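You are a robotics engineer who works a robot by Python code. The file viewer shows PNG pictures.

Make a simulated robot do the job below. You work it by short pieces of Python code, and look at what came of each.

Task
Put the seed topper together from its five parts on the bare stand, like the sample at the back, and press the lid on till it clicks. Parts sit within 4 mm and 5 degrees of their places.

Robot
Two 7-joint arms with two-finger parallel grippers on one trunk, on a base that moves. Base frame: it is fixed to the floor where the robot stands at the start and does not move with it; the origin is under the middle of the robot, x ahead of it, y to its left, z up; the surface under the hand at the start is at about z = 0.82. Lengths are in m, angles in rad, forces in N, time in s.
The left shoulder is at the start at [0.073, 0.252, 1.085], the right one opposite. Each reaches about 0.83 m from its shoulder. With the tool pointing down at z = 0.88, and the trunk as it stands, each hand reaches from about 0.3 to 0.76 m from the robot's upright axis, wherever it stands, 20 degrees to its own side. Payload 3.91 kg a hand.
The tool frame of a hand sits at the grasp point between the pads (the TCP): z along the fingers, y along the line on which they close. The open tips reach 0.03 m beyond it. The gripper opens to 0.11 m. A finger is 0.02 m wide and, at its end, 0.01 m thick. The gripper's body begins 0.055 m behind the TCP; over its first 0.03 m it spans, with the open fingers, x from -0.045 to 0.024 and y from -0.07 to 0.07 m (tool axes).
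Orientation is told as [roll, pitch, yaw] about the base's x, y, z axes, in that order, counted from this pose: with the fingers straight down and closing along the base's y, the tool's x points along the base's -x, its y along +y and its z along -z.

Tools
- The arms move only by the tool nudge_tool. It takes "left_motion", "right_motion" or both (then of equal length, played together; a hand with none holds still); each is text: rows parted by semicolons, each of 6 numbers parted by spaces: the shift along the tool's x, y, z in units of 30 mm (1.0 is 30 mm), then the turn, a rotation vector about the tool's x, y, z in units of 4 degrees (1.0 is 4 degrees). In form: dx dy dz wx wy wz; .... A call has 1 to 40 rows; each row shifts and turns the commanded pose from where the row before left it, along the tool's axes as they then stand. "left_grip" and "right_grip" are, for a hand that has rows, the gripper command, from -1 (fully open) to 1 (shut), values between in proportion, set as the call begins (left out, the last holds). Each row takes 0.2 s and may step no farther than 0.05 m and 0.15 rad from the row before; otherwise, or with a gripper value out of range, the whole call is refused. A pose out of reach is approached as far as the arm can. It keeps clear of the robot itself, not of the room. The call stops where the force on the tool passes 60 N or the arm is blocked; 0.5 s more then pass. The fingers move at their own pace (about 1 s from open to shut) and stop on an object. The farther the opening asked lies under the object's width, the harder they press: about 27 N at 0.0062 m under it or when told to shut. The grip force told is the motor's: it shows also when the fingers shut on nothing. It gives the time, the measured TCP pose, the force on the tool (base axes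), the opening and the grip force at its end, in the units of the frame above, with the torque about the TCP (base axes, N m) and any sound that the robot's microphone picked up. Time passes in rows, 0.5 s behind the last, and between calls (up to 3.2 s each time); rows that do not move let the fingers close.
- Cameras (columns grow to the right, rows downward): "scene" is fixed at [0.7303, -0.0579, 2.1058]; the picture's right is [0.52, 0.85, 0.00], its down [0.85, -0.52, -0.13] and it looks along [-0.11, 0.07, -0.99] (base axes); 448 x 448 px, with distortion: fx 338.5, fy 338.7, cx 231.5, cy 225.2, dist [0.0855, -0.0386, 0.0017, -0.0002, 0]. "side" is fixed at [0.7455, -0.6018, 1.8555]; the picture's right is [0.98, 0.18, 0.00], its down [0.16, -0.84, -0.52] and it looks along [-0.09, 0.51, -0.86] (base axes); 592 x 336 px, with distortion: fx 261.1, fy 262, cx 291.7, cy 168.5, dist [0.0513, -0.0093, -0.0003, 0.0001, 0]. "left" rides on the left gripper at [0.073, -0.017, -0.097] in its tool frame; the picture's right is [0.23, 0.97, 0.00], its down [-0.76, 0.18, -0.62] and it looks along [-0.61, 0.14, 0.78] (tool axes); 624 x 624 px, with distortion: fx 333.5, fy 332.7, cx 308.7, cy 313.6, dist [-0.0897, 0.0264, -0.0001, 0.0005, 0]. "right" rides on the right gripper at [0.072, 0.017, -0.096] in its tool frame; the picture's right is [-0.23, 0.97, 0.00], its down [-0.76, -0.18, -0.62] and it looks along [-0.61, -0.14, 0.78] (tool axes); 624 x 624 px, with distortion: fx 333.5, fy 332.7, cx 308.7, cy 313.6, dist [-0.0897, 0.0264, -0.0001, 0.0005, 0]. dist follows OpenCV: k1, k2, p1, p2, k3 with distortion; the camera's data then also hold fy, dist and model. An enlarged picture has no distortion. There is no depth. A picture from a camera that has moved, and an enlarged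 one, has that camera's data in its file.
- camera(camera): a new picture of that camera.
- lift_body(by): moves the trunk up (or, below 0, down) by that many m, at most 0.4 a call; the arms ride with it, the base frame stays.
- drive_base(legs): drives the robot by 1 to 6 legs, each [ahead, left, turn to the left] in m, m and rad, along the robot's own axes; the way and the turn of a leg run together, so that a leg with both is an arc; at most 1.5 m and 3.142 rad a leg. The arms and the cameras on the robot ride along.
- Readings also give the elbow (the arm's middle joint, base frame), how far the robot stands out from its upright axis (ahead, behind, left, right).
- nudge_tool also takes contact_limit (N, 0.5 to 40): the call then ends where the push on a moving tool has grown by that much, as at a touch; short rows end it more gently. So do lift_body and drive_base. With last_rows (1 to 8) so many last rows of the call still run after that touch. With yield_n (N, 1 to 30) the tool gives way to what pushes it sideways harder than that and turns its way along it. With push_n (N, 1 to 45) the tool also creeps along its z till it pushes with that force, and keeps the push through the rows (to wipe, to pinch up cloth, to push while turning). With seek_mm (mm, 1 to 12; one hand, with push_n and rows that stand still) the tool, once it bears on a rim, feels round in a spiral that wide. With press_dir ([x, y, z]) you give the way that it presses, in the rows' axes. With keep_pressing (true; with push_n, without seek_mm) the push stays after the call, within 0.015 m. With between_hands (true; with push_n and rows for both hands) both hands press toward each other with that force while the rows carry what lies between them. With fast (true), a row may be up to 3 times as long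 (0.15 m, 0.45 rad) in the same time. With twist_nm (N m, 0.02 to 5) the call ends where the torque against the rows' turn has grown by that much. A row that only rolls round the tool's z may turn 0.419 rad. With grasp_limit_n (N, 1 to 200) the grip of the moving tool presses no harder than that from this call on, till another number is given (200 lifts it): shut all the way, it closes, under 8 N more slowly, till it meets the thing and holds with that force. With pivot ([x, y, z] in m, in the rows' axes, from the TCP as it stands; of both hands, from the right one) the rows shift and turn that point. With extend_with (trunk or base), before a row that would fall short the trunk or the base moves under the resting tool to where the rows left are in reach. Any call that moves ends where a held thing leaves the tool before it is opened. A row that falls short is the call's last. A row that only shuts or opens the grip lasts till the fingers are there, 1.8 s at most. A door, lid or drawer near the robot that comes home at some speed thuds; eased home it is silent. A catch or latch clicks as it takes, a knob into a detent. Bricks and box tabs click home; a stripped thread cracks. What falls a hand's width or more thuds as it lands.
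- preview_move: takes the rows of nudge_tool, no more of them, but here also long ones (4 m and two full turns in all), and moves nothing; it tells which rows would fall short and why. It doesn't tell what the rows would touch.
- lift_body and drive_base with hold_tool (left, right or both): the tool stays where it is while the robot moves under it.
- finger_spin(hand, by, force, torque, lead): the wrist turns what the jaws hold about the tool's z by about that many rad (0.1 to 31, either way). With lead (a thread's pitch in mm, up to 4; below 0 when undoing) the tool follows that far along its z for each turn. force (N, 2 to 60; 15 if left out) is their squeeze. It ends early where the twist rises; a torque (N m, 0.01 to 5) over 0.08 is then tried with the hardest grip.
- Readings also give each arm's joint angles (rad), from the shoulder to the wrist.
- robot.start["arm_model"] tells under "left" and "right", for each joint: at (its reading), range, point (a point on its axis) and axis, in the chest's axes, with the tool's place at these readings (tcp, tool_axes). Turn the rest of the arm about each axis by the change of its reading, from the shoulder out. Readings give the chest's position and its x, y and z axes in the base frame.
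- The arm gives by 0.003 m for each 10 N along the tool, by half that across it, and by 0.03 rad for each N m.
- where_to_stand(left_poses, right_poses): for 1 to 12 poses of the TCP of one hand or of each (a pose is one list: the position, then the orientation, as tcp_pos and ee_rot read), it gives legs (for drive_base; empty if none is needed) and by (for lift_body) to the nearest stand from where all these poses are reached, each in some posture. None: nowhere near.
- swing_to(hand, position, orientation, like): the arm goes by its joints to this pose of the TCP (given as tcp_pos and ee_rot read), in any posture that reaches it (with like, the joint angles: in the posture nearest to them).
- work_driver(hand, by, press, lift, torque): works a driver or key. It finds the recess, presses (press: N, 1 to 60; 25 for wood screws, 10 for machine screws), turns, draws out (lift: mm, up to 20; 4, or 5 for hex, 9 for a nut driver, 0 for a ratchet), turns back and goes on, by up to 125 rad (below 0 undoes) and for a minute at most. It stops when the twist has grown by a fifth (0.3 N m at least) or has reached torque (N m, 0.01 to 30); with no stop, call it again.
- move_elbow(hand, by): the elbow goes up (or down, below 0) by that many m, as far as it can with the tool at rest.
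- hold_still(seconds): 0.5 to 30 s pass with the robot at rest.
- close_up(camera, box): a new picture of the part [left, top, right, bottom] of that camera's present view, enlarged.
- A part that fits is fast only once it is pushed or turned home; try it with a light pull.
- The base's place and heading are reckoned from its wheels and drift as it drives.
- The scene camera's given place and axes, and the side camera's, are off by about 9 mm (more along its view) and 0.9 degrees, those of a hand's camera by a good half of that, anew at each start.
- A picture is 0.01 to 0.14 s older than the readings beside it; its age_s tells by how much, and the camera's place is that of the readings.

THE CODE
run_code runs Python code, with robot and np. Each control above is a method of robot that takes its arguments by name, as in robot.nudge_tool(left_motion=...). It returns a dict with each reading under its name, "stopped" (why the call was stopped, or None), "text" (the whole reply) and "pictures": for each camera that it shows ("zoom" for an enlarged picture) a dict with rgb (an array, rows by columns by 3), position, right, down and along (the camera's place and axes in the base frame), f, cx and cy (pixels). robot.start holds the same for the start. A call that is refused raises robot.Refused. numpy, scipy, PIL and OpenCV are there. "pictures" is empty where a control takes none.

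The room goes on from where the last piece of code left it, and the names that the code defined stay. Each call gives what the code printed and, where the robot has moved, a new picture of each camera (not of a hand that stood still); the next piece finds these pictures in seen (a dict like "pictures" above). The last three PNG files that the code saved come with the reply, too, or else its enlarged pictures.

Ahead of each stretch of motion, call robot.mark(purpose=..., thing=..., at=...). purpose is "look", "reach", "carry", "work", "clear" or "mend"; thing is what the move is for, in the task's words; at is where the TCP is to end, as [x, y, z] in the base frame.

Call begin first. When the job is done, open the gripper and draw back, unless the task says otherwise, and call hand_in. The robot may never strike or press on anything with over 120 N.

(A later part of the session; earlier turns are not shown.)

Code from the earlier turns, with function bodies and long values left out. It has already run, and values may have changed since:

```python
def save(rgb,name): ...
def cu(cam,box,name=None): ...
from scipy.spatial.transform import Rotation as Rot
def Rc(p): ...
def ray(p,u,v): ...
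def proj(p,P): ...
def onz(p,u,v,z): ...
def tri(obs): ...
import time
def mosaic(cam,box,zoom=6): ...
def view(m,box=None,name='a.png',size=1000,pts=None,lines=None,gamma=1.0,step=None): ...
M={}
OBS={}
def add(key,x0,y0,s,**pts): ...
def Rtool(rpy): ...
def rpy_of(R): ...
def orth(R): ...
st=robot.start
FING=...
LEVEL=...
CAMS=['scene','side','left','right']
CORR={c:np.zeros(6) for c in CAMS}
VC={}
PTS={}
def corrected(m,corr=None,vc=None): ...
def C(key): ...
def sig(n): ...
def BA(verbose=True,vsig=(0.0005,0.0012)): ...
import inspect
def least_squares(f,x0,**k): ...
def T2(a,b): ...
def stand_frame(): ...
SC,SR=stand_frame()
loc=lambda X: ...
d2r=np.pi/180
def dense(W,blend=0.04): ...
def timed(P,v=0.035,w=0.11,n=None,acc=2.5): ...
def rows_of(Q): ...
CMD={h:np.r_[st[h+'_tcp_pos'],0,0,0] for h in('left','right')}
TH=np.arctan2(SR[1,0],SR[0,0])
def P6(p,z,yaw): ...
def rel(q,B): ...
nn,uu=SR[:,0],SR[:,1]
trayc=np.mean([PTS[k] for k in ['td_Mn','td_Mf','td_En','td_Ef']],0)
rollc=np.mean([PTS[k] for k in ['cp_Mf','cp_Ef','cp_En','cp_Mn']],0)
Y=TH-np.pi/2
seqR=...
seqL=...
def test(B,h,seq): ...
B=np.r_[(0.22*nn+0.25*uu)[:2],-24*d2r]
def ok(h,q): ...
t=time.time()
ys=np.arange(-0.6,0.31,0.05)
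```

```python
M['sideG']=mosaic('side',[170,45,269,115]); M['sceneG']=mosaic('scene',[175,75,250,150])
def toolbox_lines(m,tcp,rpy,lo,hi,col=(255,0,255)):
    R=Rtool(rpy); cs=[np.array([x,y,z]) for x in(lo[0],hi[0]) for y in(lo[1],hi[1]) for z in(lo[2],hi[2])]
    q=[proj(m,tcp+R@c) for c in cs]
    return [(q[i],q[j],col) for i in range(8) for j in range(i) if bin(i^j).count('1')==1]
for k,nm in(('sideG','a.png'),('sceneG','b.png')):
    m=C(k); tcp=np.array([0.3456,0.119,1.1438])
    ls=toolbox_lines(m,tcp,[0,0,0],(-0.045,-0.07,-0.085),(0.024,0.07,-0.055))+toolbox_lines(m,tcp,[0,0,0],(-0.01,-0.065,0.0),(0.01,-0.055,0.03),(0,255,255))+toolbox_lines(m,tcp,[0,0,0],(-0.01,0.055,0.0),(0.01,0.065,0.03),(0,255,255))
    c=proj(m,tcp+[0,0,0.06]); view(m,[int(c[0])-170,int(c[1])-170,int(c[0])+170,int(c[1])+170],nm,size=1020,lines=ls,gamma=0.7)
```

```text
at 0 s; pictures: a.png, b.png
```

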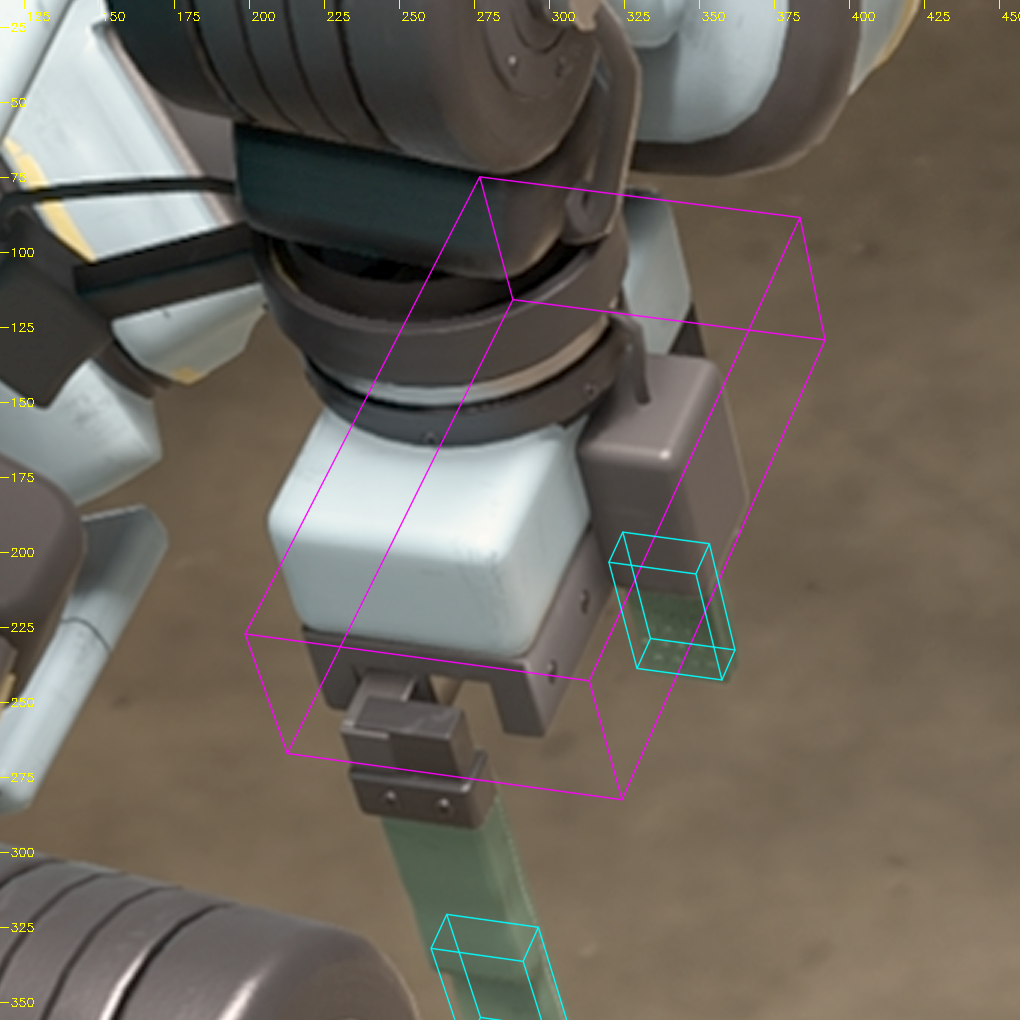

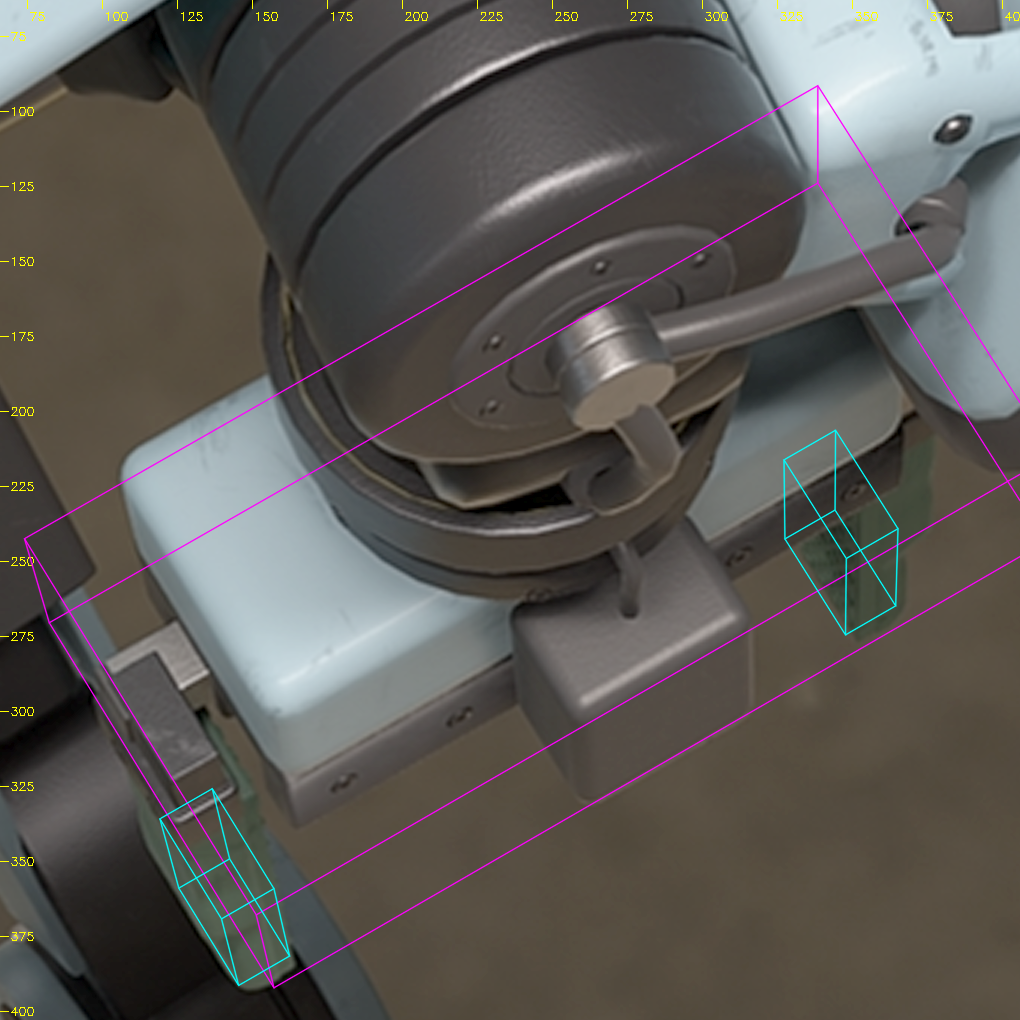

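```python
LOG=[]
def gv(w): return float(1-2*w/0.11)
def show(r):
    print('stopped:',r['stopped'],'t',r.get('clock'))
    for h in('left','right'):
        if h+'_tcp_pos' in r: print(h,r[h+'_tcp_pos'],r[h+'_ee_rot'],'err',np.round((np.array(r[h+'_tcp_pos'])-CMD[h][:3])*1000,1),'F',r[h+'_wrist_force'],'M',r[h+'_moment'],'w',r[h+'_width'],'g',r[h+'_gripper_force'],'q',r[h+'_joint angles'],'el',r[h+'_elbow'])
    print({k:v for k,v in r.items() if not k.startswith(('left_','right_')) and k not in('text','pictures','stopped','clock','chest axes','stands out')})
def plan(left=None,right=None,v=0.035,w=0.12,blend=0.04,n=None,acc=2.5,still=0):
    W={h:x for h,x in(('left',left),('right',right)) if x is not None}
    P={h:dense([CMD[h]]+list(x),blend) for h,x in W.items()}
    if n is None: n=max(len(timed(p,v,w,acc=acc))-1 for p in P.values())
    Q={h:timed(p,v,w,n,acc) for h,p in P.items()}
    if still: Q={h:np.vstack([q]+[q[-1]]*still) for h,q in Q.items()}
    return Q
def pre(Q):
    r=robot.preview_move(**{h+'_motion':rows_of(q) for h,q in Q.items()}); print('preview',{h:len(q)-1 for h,q in Q.items()},r['text']); return 'fall short' not in r['text']
def run(Q,check=True,**kw):
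    global last
    if check and not pre(Q): raise RuntimeError('preview short')
    r=robot.nudge_tool(**{h+'_motion':rows_of(q) for h,q in Q.items()},**kw)
    for h,q in Q.items():
        if r['stopped'] is None: CMD[h]=np.array(q[-1],float)
        else: CMD[h]=np.r_[r[h+'_tcp_pos'],q[-1][3:]]
    last=r; LOG.append({k:v for k,v in r.items() if k!='pictures'}); show(r); return r
def snap(h,key,box=(0,0,624,440),zoom=3):
    m=mosaic(h,box,zoom)
    if h in('left','right'): m['tcp']=np.array(last[h+'_tcp_pos']); m['rpy']=np.array(last[h+'_ee_rot']); m['cmd']=CMD[h].copy(); m['st']=STN
    M[key]=m; return m
STN=0
def yaw_of(a,b):
    d=np.asarray(b)-a; return np.arctan2(d[1],d[0])
ytray=yaw_of(PTS['td_Mn']+PTS['td_Mf'],PTS['td_En']+PTS['td_Ef'])-np.pi
print(np.degrees(ytray),trayc)
Q=plan(right=[P6(trayc,0.99,ytray),P6(trayc,0.92,ytray)],blend=0.05)
robot.mark(purpose='reach',thing='green sieve tray',at=[float(trayc[0]),float(trayc[1]),0.85])
r=run(Q,right_grip=gv(0.078))
snap('right','right1'); view(M['right1'],None,'a.png',size=M['right1']['rgb'].shape[1],pts=[proj(C('right1'),X) for X in PTS.values() if (X-M['right1']['position'])@M['right1']['along']>0.05])
```

```text
-105.59580588526977 [ 0.4913 -0.1906  0.8219]
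preview {'right': 19} every row is in reach
stopped: None t 4.2
left [0.3451, 0.12, 1.1437] [-0.001, -0.001, -0.001] err [-0.1 -0.1  0.1] F [-0.3, -0.1, -0.3] M [-0.01, 0.02, -0.03] w 0.1101 g 0.0 q [2.475, 0.536, -1.133, 2.018, 2.166, -1.955, 1.672] el [0.3501, 0.4007, 1.2032]
right [0.4929, -0.1896, 0.9167] [-0.005, 0.001, -1.842] err [ 1.6  1.  -3.3] F [0.3, 0.2, -0.4] M [0.0, -0.01, -0.04] w 0.0779 g 0.0 q [2.328, 0.735, -1.777, 1.885, -1.429, 1.466, -0.175] el [0.335, -0.4541, 1.137]
{"right joints allow a turn about the tool's z of": [3.142, -2.793], 'trunk travel left (down, up)': [-0.349, 0.165], 'robot x, y, heading': [-0.0004, -0.0009, -0.002], 'chest position': [0.0556, -0.0005, 1.0938]}
at 4 s; pictures: scene, right, side, a.png
```

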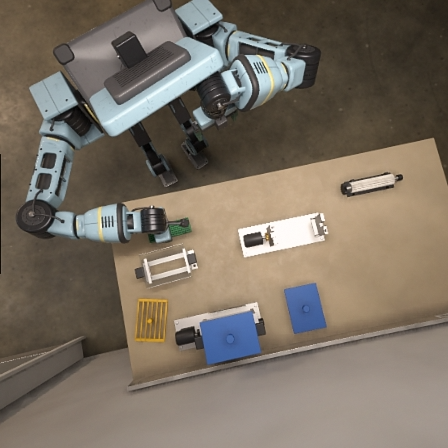

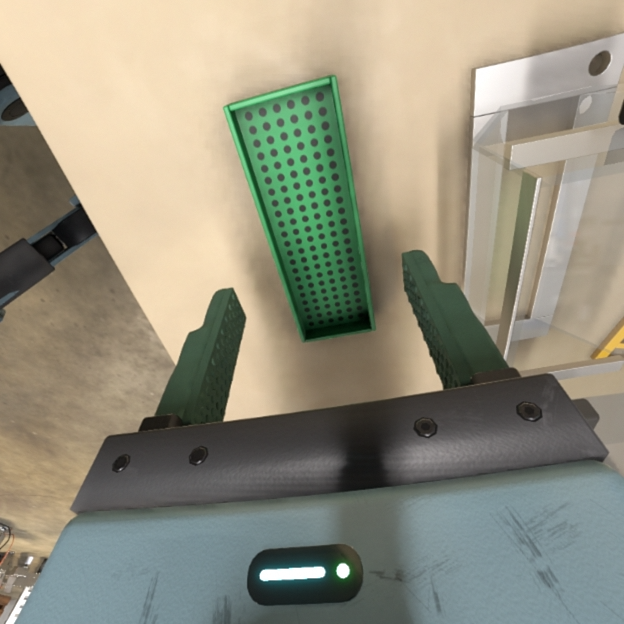

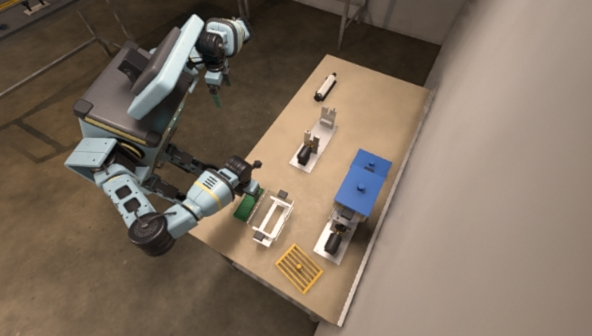

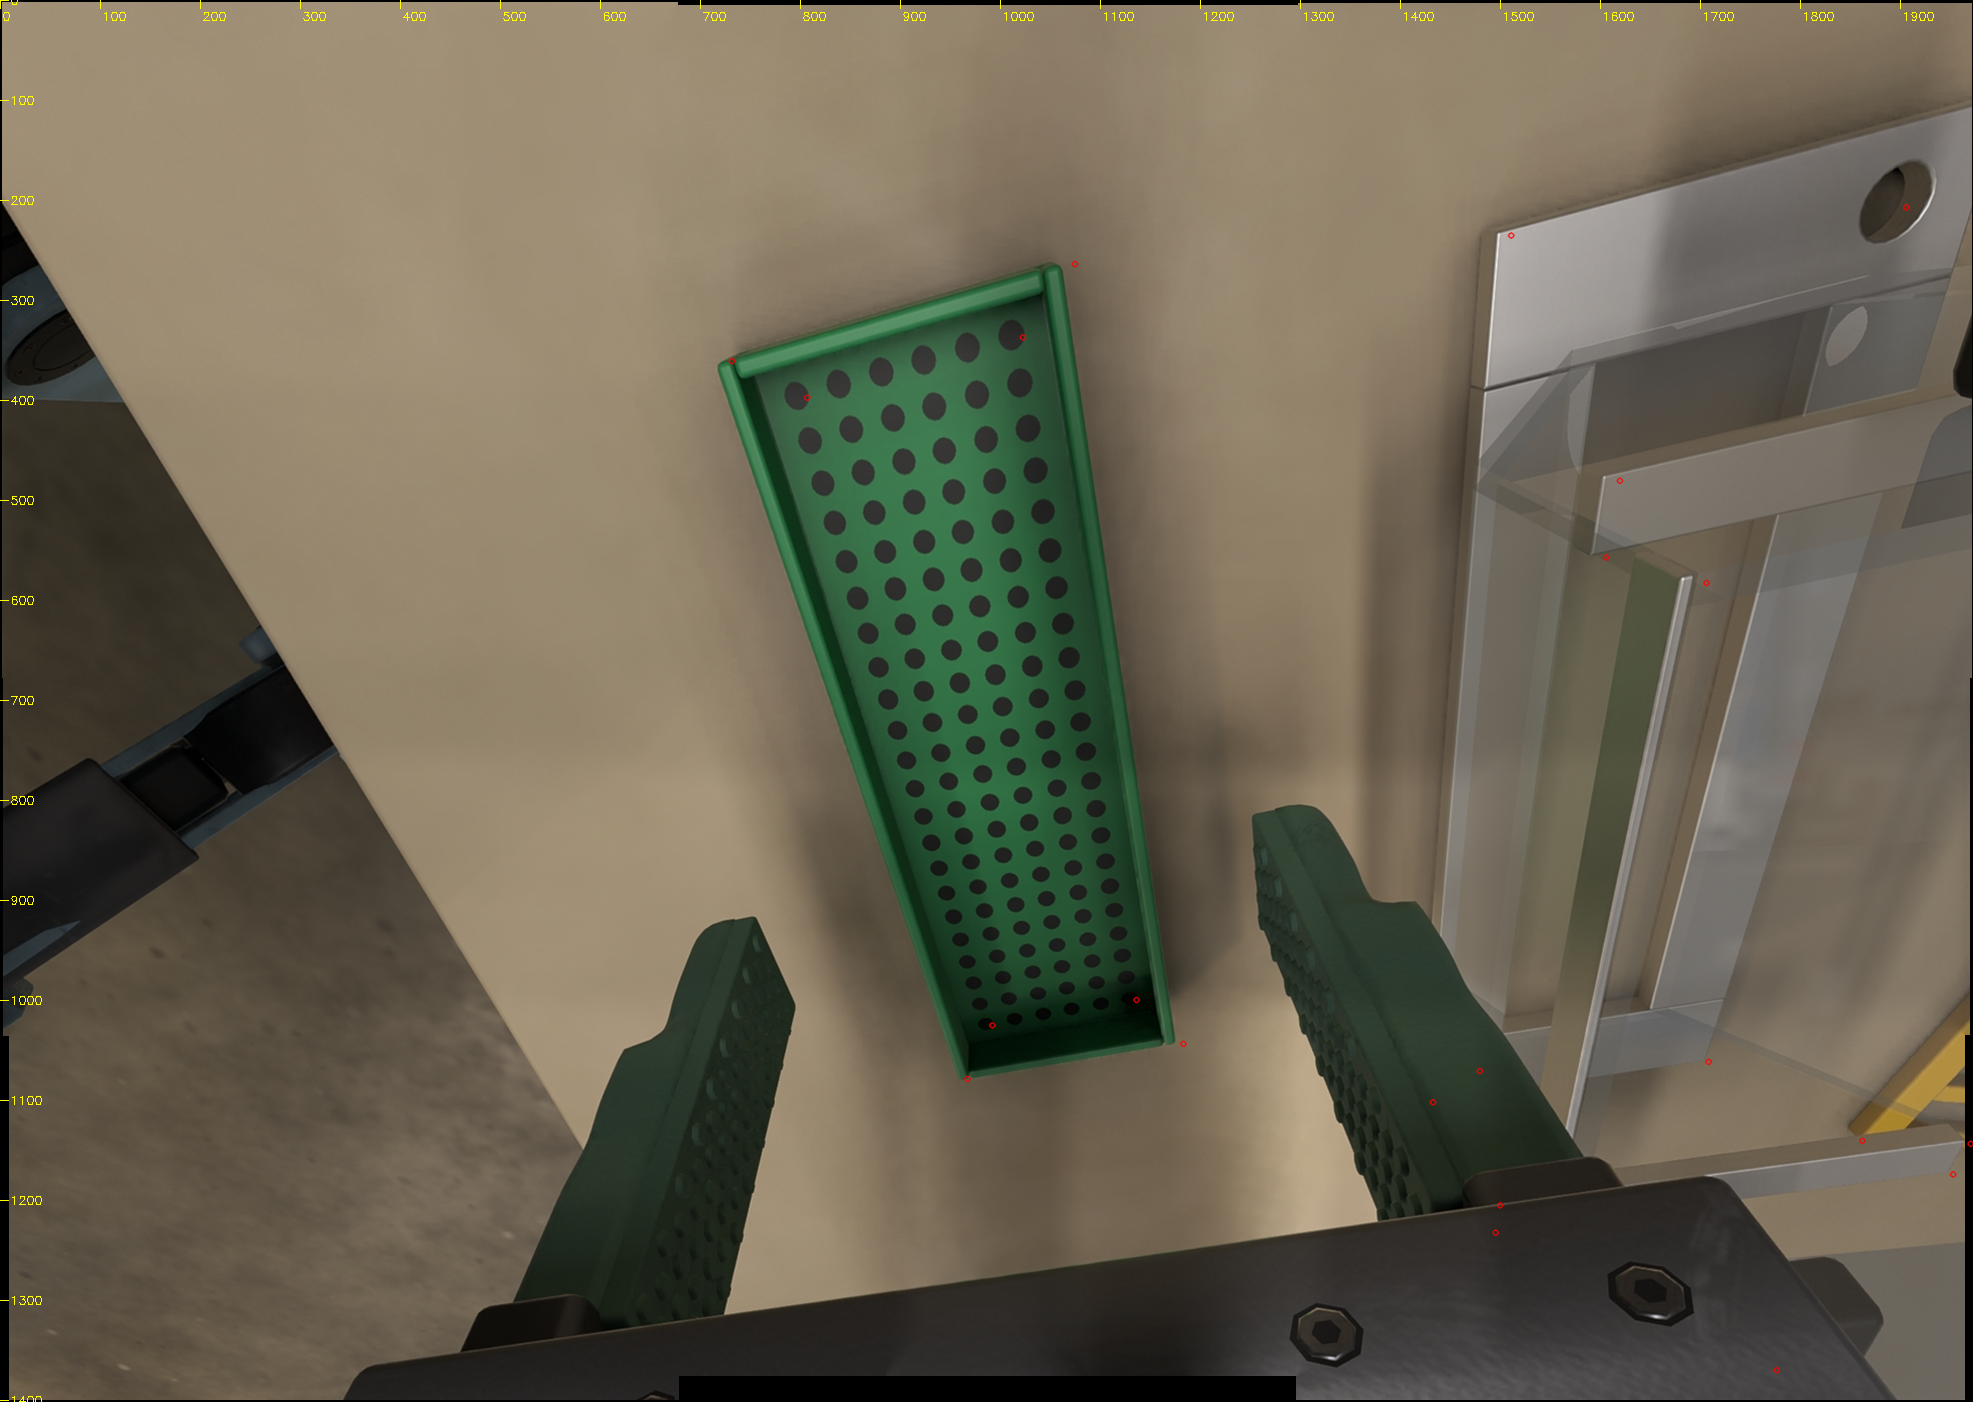

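```python
add('right1',0,0,1,td_En=(797,395.5),td_Ef=(1011,335),td_Mn=(985.5,1024),td_Mf=(1130,998.5),h_fl_En=(1497,233),h_holeE=(1897.5,201.5),h_lE_no=(1604,477),h_lE_ni=(1592,555),h_rim_En=(1686,577),h_fl_Mn=None or (0,0))
del OBS['h_fl_Mn']['right1']
src=inspect.getsource(BA) if False else None
MOUNT={'left':np.array([0.073,-0.017,-0.097]),'right':np.array([0.072,0.017,-0.096])}
RM={h:orth(Rtool(M[h+'0']['rpy']).T@Rc(M[h+'0'])) for h in('left','right')}
def tcp_from_cam(m,h):
    Rt=orth(Rc(m))@RM[h].T; return np.r_[np.array(m['position'])-Rt@MOUNT[h],rpy_of(Rt)]
print(tcp_from_cam(M['right1'],'right'),tcp_from_cam(seen['right'],'right'),M['right1']['tcp'],list(last['pictures']))
PRI=np.array([.008,.008,.014,.012,.012,.012])
DR={}   # base drift per standing place: x,y,heading
def corrected(m,corr=None,vc=None,dr=None):
    c=CORR[m['cam']] if corr is None else corr
    R=orth(Rc(m)); pos=np.array(m['position'])+R@c[:3]; R2=R@Rot.from_rotvec(c[3:]).as_matrix()
    if vc is not None:
        dR=Rot.from_rotvec(vc[3:]).as_matrix(); pos=pos+vc[:3]; R2=dR@R2
    if dr is not None:
        dR=Rot.from_rotvec([0,0,dr[2]]).as_matrix(); pos=PIV+dR@(pos-PIV)+[dr[0],dr[1],0]; R2=dR@R2
    o=dict(m); o.update(position=pos,right=R2[:,0],down=R2[:,1],along=R2[:,2]); return o
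PIV=np.array([0.741,0.205,0])
def C(key): return corrected(M[key],vc=VC.get(key),dr=DR.get(M[key].get('st',0)))
def BA(verbose=True,vsig=(0.0006,0.0012)):
    global FG
    names=list(OBS); idx={n:i for i,n in enumerate(names)}
    keys=sorted({k for n in names for k in OBS[n]}|{f[0] for f in FING}); hk=[k for k in keys if M[k]['cam'] in('left','right')]
    sts=sorted({M[k].get('st',0) for k in hk}-{0})
    for n in names:
        if n not in PTS:
            ob=[(C(k),)+tuple(uv) for k,uv in OBS[n].items()]
            PTS[n]=tri(ob)[0] if len(ob)>1 else onz(*ob[0],0.83)
    x0=np.concatenate([CORR[c] for c in CAMS]+[VC.get(k,np.zeros(6)) for k in hk]+[DR.get(s,np.zeros(3)) for s in sts]+[[0.01,0.055,0.03]]+[PTS[n] for n in names])
    byk={k:[n for n in names if k in OBS[n]] for k in keys}
    dat={k:(np.array([idx[n] for n in byk[k]],int),np.array([OBS[n][k] for n in byk[k]]).reshape(-1,2),np.array([sig(n)*(2 if k in hk else 1) for n in byk[k]])) for k in keys}
    o1=24+6*len(hk); o=o1+3*len(sts)
    def res(x,det=False):
        cs={c:x[6*i:6*i+6] for i,c in enumerate(CAMS)}; vs={k:x[24+6*i:30+6*i] for i,k in enumerate(hk)}; ds={s:x[o1+3*i:o1+3*i+3] for i,s in enumerate(sts)}
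        fg=x[o:o+3]; P=x[o+3:].reshape(-1,3); r=[]; d={}
        cm={k:corrected(M[k],cs[M[k]['cam']],vs.get(k),ds.get(M[k].get('st',0))) for k in keys}
        for k in keys:
            I,uv,s=dat[k]
            if len(I)==0: continue
            e=proj(cm[k],P[I])-uv; r.append((e/s[:,None]).ravel()); d[k]=e
        for k,sx,sy,uv in FING:
            m=M[k]; q=tcp_from_cam(m,m['cam']); X=q[:3]+Rtool(q[3:])@(fg*[sx,sy,1]); e=proj(corrected(m,cs[m['cam']]),X)-uv; r.append(e/5.); d[(k,sx,sy)]=e
        r.append((fg-[0.01,0.0553,0.03])/[0.001,0.0007,0.001])
        for c in CAMS: r.append(cs[c]/(PRI*(1 if c in('scene','side') else 0.55)))
        for k in hk: r.append(vs[k]/np.repeat(vsig,3))
        for s in sts: r.append(ds[s]/0.05)
        for g in LEVEL:
            z=P[[idx[n] for n in g if n in idx],2]; r.append((z-z.mean())/0.0002)
        return d if det else np.concatenate(r)
    s=least_squares(res,x0)
    x=s.x
    for i,c in enumerate(CAMS): CORR[c]=x[6*i:6*i+6]
    for i,k in enumerate(hk): VC[k]=x[24+6*i:30+6*i]
    for i,k in enumerate(sts): DR[k]=x[o1+3*i:o1+3*i+3]
    for n in names: PTS[n]=x[o+3:].reshape(-1,3)[idx[n]]
    FG=x[o:o+3]
    cov=np.linalg.pinv(s.jac.T@s.jac); sd=np.sqrt(np.diag(cov))
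    if verbose:
        for i,c in enumerate(CAMS): print(c,np.round(CORR[c]*1000,1),'sd',np.round(sd[6*i:6*i+6]*1000,1))
        for k in hk: print(k,np.round(VC[k]*1000,2))
        print('drift',{k:np.round(v*1000,1) for k,v in DR.items()},'finger',x[o:o+3],'sd pinM',sd[o+3:].reshape(-1,3)[idx['pinM']]*1000)
        d=res(x,True)
        for k in keys:
            if k not in d: continue
            e=np.linalg.norm(d[k],axis=1); print(k,'rms %.2f'%np.sqrt((e**2).mean()),[(n,float(round(v,1))) for n,v,s_ in zip(byk[k],e,dat[k][2]) if v>2.5*s_])
BA()
trayc=np.mean([PTS[k] for k in ['td_Mn','td_Mf','td_En','td_Ef']],0); ytray=yaw_of(PTS['td_Mn']+PTS['td_Mf'],PTS['td_En']+PTS['td_Ef'])-np.pi
print(trayc,ytray,PTS['h_fl_En'],PTS['pl_Mn'],PTS['pinM'])
# table height from the lower edge of the hopper flange
def zbelow(m,X,u,v):
    o,d=ray(m,u,v); t=((X-o)[:2]@d[:2])/(d[:2]@d[:2]); return o+t*d
print(zbelow(C('right0'),PTS['h_fl_Mn'],580+176/1.2,800+601/1.2),zbelow(C('left0'),PTS['pl_Mn'],500+941,450+690),zbelow(C('right0'),PTS['spl_Mn'],580+522/1.2,800+1326/1.2))
```

```text
[ 0.4928 -0.188   0.9179 -0.0039 -0.0013 -1.84  ] [ 0.4928 -0.188   0.9179 -0.0039 -0.0013 -1.84  ] [ 0.4929 -0.1896  0.9167] []
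scene [ -0.2  -2.8  -3.4 -11.6  -0.2  -5.1] sd [2.6 2.1 3.5 1.5 2.  2.8]
side [-3.  -1.1 -2.8 -1.1  9.6 -1.5] sd [2.1 1.9 3.1 1.3 1.9 2.6]
left [ -6.2   2.5   0.3   2.4   4.4 -10.6] sd [0.6 0.8 1.4 3.  3.  2.1]
right [ -4.2  -7.3 -12.    6.7  -3.3   2. ] sd [0.4 0.7 1.3 1.5 2.2 2.2]
left0 [-0.    0.07 -0.07  0.04  0.1   0.27]
right0 [-0.19  0.21 -0.2   0.37  0.29  0.5 ]
right1 [ 0.22 -0.29  0.26 -0.17  0.05 -0.49]
drift {} finger [0.0096 0.0552 0.0301] sd pinM [1.3845 1.1233 1.5891]
left0 rms 1.31 []
right0 rms 0.63 []
right1 rms 0.38 []
scene0 rms 0.41 []
side0 rms 0.47 []
[ 0.4907 -0.1898  0.8227] -1.8428150725649928 [ 0.6016 -0.1498  0.8241] [0.6232 0.0355 0.8258] [0.6884 0.1306 0.9685]
[ 0.5475 -0.3372  0.8181] [0.6232 0.0357 0.8186] [ 0.7884 -0.3388  0.8189]
at 4 s; pictures: none, as the robot has not moved
```

```python
def fuse(m):
    if 'q' in m: return m['q']
    h=m['cam']; qc=tcp_from_cam(m,h); qt=np.r_[m['tcp'],m['rpy']]
    qc[5]=qt[5]+(qc[5]-qt[5]+np.pi)%(2*np.pi)-np.pi
    q=0.7*qt+0.3*qc; m['qc']=qc; m['q']=q
    Rt=Rtool(q[3:]); R=Rt@RM[h]; m.update(position=q[:3]+Rt@MOUNT[h],right=R[:,0],down=R[:,1],along=R[:,2]); return q
for k in('left0','right0','right1'): print(k,fuse(M[k]))
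_snap=snap
def snap(h,key,box=(0,0,624,440),zoom=3):
    m=_snap(h,key,box,zoom)
    if h in('left','right'): fuse(m); print(key,'pose',m['q'],'cam-tcp',np.round((m['qc']-np.r_[m['tcp'],m['rpy']])*1000,1))
    return m
BA()
trayc=np.mean([PTS[k] for k in ['td_Mn','td_Mf','td_En','td_Ef']],0); ytray=yaw_of(PTS['td_Mn']+PTS['td_Mf'],PTS['td_En']+PTS['td_Ef'])-np.pi
print(trayc,ytray,PTS['h_fl_En'],PTS['pl_Mn'],PTS['pinM'])
print(zbelow(C('right0'),PTS['h_fl_Mn'],580+176/1.2,800+601/1.2),zbelow(C('left0'),PTS['pl_Mn'],500+941,450+690),zbelow(C('right0'),PTS['spl_Mn'],580+522/1.2,800+1326/1.2))
Rt=Rtool([0,0,ytray])
for k in ['tr_Mn','tr_Mf','tr_En','tr_Ef','td_Mn','td_Mf','td_En','td_Ef']: print(k,(PTS[k]-trayc)@Rt*1000)
for uv in [(717,362),(1060,262),(1175,1043),(961,1079)]: print((onz(C('right1'),*uv,PTS['tr_Mn'][2])-trayc)@Rt*1000)
```

```text
left0 [ 0.3454  0.1193  1.1438 -0.001  -0.001  -0.001 ]
right0 [ 0.403  -0.154   1.1383  0.      0.      0.    ]
right1 [ 0.4929 -0.1891  0.917  -0.0047  0.0003 -1.8414]
scene [ -0.1  -2.7  -9.1 -11.9   0.2  -4.7] sd [2.7 2.2 3.5 1.5 2.  2.8]
side [-2.9 -0.7 -8.1 -1.2 10.2 -1.3] sd [2.1 1.9 3.1 1.3 1.9 2.6]
left [ -5.7   2.5  -0.6   1.8   1.4 -10.8] sd [0.6 0.8 1.4 3.  2.9 2.1]
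right [ -4.3  -7.4 -12.8   6.3  -3.1   2.1] sd [0.4 0.7 1.3 1.5 2.2 2.2]
left0 [-0.04  0.03 -0.01 -0.01  0.07  0.15]
right0 [-0.17  0.07 -0.38  0.3   0.52 -0.03]
right1 [ 0.24 -0.09  0.35 -0.28  0.11 -0.03]
drift {} finger [0.0096 0.0555 0.0301] sd pinM [1.399  1.1242 1.5975]
left0 rms 1.32 []
right0 rms 0.65 []
right1 rms 0.36 []
scene0 rms 0.40 []
side0 rms 0.47 []
[ 0.4908 -0.1906  0.8216] -1.8434311068561042 [ 0.6023 -0.1504  0.8231] [0.6241 0.0358 0.8248] [0.6896 0.1313 0.9683]
[ 0.5478 -0.3388  0.8171] [0.6241 0.0359 0.8176] [ 0.79   -0.3405  0.8179]
tr_Mn [-80.7435 -27.5879 -10.7675]
tr_Mf [-81.1685  28.6036 -10.7504]
tr_En [ 81.4864 -27.3098 -10.765 ]
tr_Ef [ 81.3131  28.5082 -10.7383]
td_Mn [-73.105  -19.1032  -0.0392]
td_Mf [-73.1177  19.1032  -0.0238]
td_En [ 73.1092 -19.055    0.0257]
td_Ef [73.1135 19.055   0.0373]
[ 81.2829 -27.9376 -10.7675]
[ 81.2971  28.1989 -10.7675]
[-81.1854  28.2041 -10.7675]
[-81.144  -27.5913 -10.7675]
at 4 s; pictures: none, as the robot has not moved
```

```python
CMD['right']=M['right1']['q'].copy()
Q=plan(right=[P6(trayc,0.8505,ytray)],v=0.02,acc=2)
r=run(Q)
def grip(**k):
    global last
    kw={}
    for h in('left','right'):
        if h in k: kw[h+'_motion']='0 0 0 0 0 0'; kw[h+'_grip']=k.pop(h)
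    r=robot.nudge_tool(**kw,**k); last=r; LOG.append({k:v for k,v in r.items() if k!='pictures'}); show(r); return r
if r['stopped'] is None and abs(r['right_wrist_force'][2])<4: r=grip(right=1)
```

```text
preview {'right': 6} every row is in reach
stopped: None t 5.6
left [0.3454, 0.1201, 1.1431] [0.001, 0.001, -0.001] err [ 0.2  0.  -0.5] F [0.1, 0.0, 0.8] M [0.01, 0.01, -0.04] w 0.1101 g 0.0 q [2.491, 0.532, -1.126, 2.004, 2.176, -1.963, 1.674] el [0.3505, 0.396, 1.1967]
right [0.4892, -0.1898, 0.8536] [0.003, -0.002, -1.841] err [-1.6  0.8  3.1] F [0.1, 0.2, -0.7] M [-0.02, -0.02, -0.02] w 0.0779 g 0.1 q [2.264, 0.73, -1.862, 1.904, -1.534, 1.354, -0.147] el [0.3378, -0.4535, 1.1078]
{"right joints allow a turn about the tool's z of": [3.142, -2.793], 'the left wrist leant on something, up to 7 N': '', 'trunk travel left (down, up)': [-0.349, 0.165], 'robot x, y, heading': [-0.0004, -0.0009, -0.002], 'chest position': [0.0571, 0.0002, 1.0885]}
stopped: None t 6.7
left [0.3453, 0.1201, 1.1431] [0.001, 0.001, -0.001] err [ 0.1  0.  -0.5] F [0.8, -1.0, -0.8] M [-0.01, 0.01, 0.01] w 0.1101 g 0.1 q [2.491, 0.532, -1.126, 2.005, 2.176, -1.963, 1.674] el [0.3505, 0.396, 1.1967]
right [0.489, -0.1897, 0.8533] [0.004, -0.002, -1.847] err [-1.8  0.9  2.8] F [-0.4, -0.3, 0.2] M [0.0, 0.01, 0.02] w 0.0559 g 27.1 q [2.262, 0.73, -1.862, 1.906, -1.536, 1.354, -0.14] el [0.3395, -0.4513, 1.1095]
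{"right joints allow a turn about the tool's z of": [3.142, -2.793], 'the left wrist leant on something, up to 6 N': '', 'trunk travel left (down, up)': [-0.342, 0.172], 'robot x, y, heading': [-0.0004, -0.0009, -0.002], 'chest position': [0.057, 0.0002, 1.0885]}
at 7 s; pictures: scene, right, side
```

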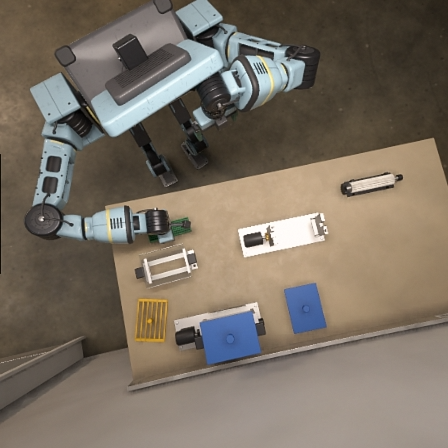

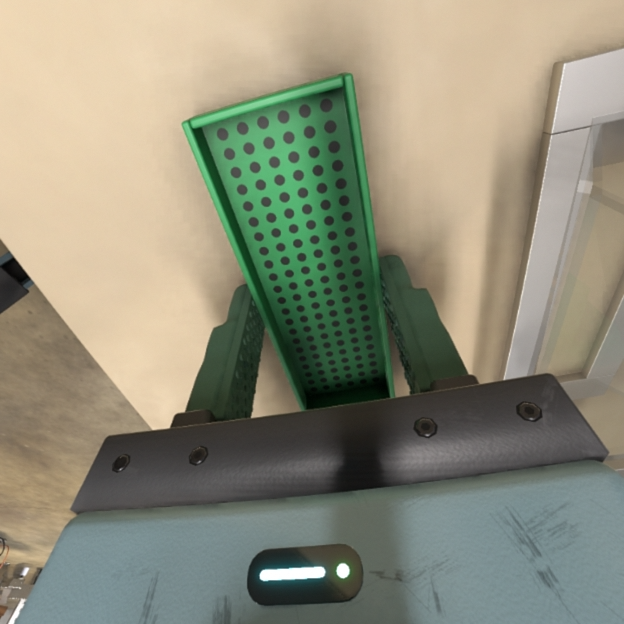

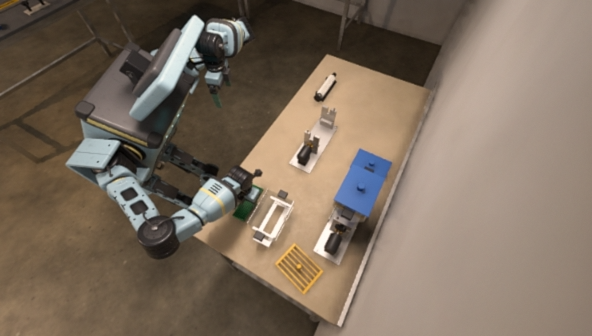

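```python
snap('right','right2')
CMD['right']=np.array([0.4892,-0.1905,0.8535,0.004,-0.001,-1.845])
SC,SR=stand_frame(); TH=np.arctan2(SR[1,0],SR[0,0]); nn,uu=SR[:,0],SR[:,1]; print(SC,TH)
Q=plan(right=[P6(CMD['right'],0.97,-1.845),[0.45,-0.02,1.05,0,0,-np.pi/2]],left=[[0.39,0.19,1.08,0,0,-0.4],[0.35,0.41,1.0,0,0,-np.pi/2]],blend=0.05)
robot.mark(purpose='carry',thing='green sieve tray',at=[float(SC[0]),float(SC[1]),0.914])
r=run(Q,left_grip=gv(0.07))
```

```text
right2 pose [ 0.4891 -0.1896  0.8531  0.0048 -0.0018 -1.8462] cam-tcp [ 0.3  0.5 -0.5  2.8  0.5  2.8]
[0.7413 0.2065 0.    ] -0.3352896161634248
preview {'left': 16, 'right': 16} every row is in reach
stopped: None t 10.4
left [0.3493, 0.4089, 1.0019] [0.001, -0.003, -1.569] err [-0.7 -1.1  1.9] F [-1.2, -0.7, -0.1] M [0.02, 0.0, 0.02] w 0.0701 g 0.1 q [2.161, 1.536, -1.251, 2.234, 1.81, -1.859, -0.836] el [0.1141, 0.5845, 1.0961]
right [0.4503, -0.0221, 1.0506] [0.004, 0.006, -1.575] err [ 0.3 -2.1  0.6] F [-0.1, -0.1, 0.3] M [0.0, 0.01, 0.0] w 0.0559 g 27.0 q [2.524, 0.297, -1.602, 1.703, -1.169, 1.602, -0.159] el [0.3717, -0.3191, 1.2148]
{"left joints allow a turn about the tool's z of": [2.094, -3.84], "right joints allow a turn about the tool's z of": [3.316, -2.793], 'the left wrist leant on something, up to 6 N': '', 'trunk travel left (down, up)': [-0.349, 0.165], 'robot x, y, heading': [-0.0004, -0.0009, -0.002], 'chest position': [0.0552, -0.0005, 1.0954]}
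at 10 s; pictures: scene, right, left, side, 619_zoom.png, 620_zoom.png, 621_zoom.png
```

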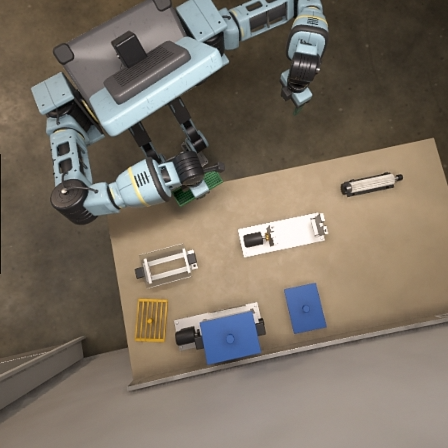

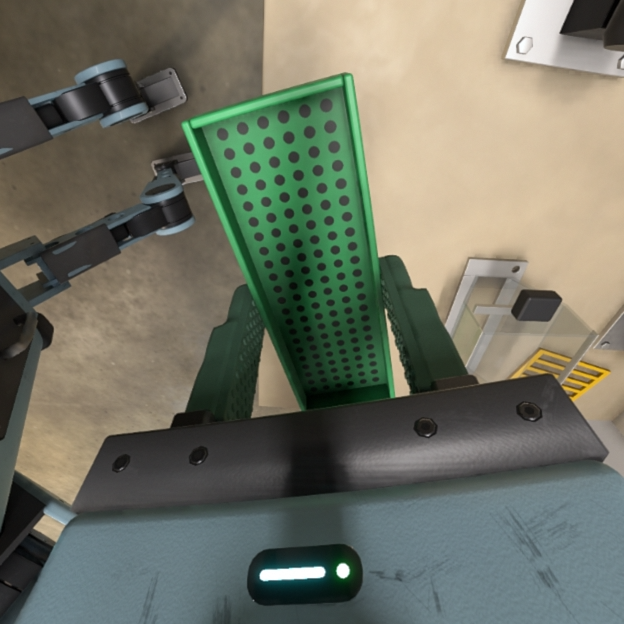

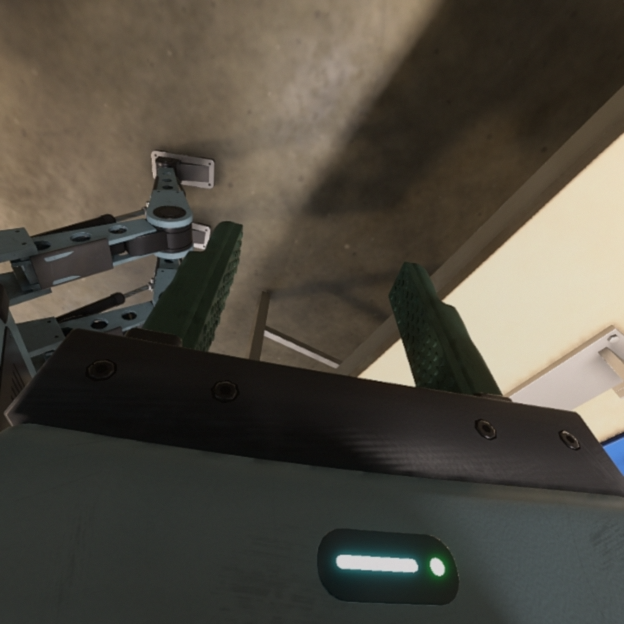

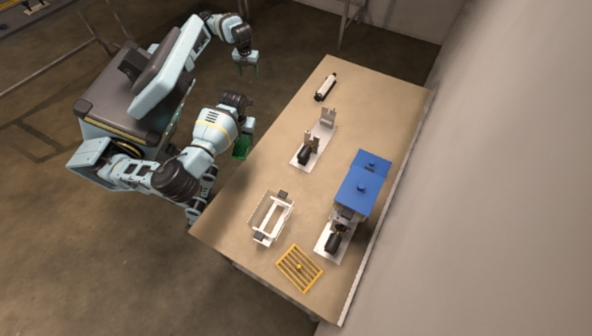

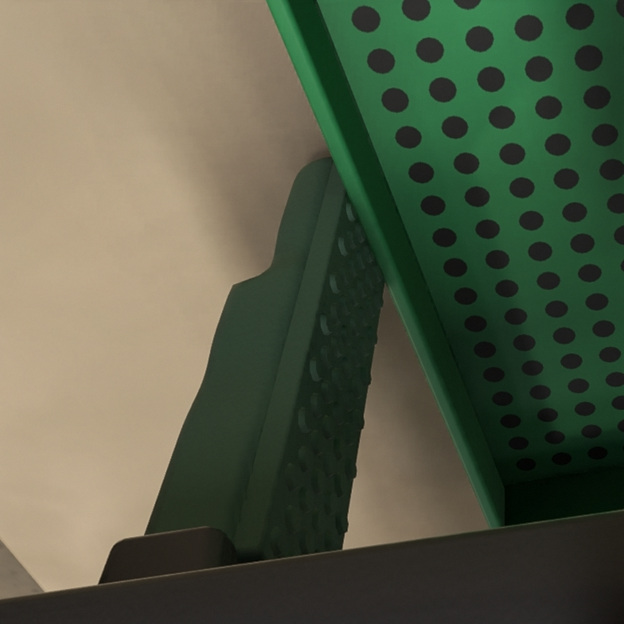

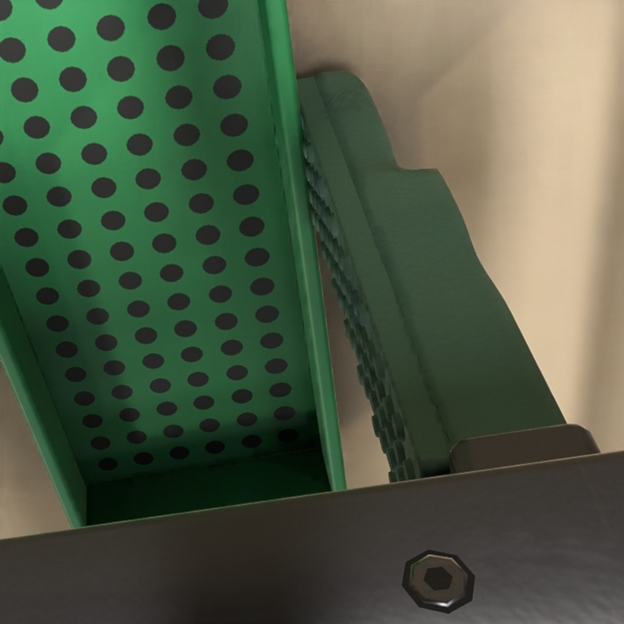

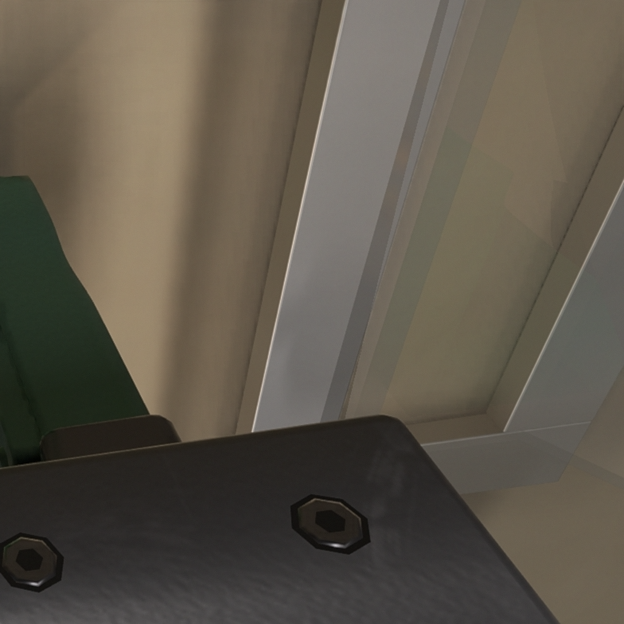

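```python
snap('right','right3'); snap('left','left1',box=(416,250,624,460))
def vis(key,skip=()):
    m=C(key); H,W=m['rgb'].shape[:2]; out={}
    for n,X in PTS.items():
        if n.startswith(skip): continue
        if (X-m['position'])@m['along']>0.03:
            q=proj(m,X)
            if 0<q[0]<W and 0<q[1]<H: out[n]=q
    return out
for k,nm in(('right3','a.png'),('left1','b.png')):
    v_=vis(k,('td_','tr_')); view(M[k],None,nm,size=max(M[k]['rgb'].shape[:2]),pts=list(v_.values())); print({n:np.round(q).astype(int).tolist() for n,q in v_.items()})
```

```text
right3 pose [ 0.4507 -0.0219  1.0498  0.0042  0.0059 -1.5749] cam-tcp [ 1.5  0.5 -2.8  0.7 -0.2  0.3]
left1 pose [ 0.3493  0.4089  1.0018  0.     -0.0034 -1.5693] cam-tcp [-0.2 -0.1 -0.2 -3.2 -1.2 -1.1]
{'pl_Mn': [1593, 188], 'b_Mn': [1659, 144], 'h_rim_Mn': [1353, 1341], 'h_rim_En': [1498, 1045], 'h_rim_Mf': [1640, 1348], 'h_rim_Ef': [1876, 1057], 'h_lM_no': [1356, 1248], 'h_lM_ni': [1362, 1234], 'h_lM_fo': [1558, 1254], 'h_lM_fi': [1566, 1240], 'h_lE_ni': [1471, 991], 'h_lE_no': [1481, 969], 'h_lE_fi': [1723, 999], 'h_lE_fo': [1737, 978], 'h_fl_En': [1460, 828], 'h_fl_Ef': [1646, 835], 'h_fl_Mn': [1325, 1178], 'h_fl_Mf': [1465, 1182], 'h_holeE': [1605, 856], 'tabM': [1468, 1331], 'tabE': [1681, 979], 'h_holeM': [1353, 1165], 'g_knob': [1749, 1246], 'sb_Mn': [1900, 1093], 'spl_Mn': [1859, 1100], 'g_Mn': [1530, 1238], 'g_En': [1684, 1101], 'g_Mf': [1748, 1296], 'g_Ef': [1919, 1175]}
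{'pl_Mn': [24, 617], 'pl_Mf': [160, 671], 'pl_En': [637, 250], 'b_Mn': [53, 622], 'b_Mf': [163, 667], 'uM_base_f': [302, 581], 'l_Mn': [509, 660]}
at 10 s; pictures: a.png, b.png
```

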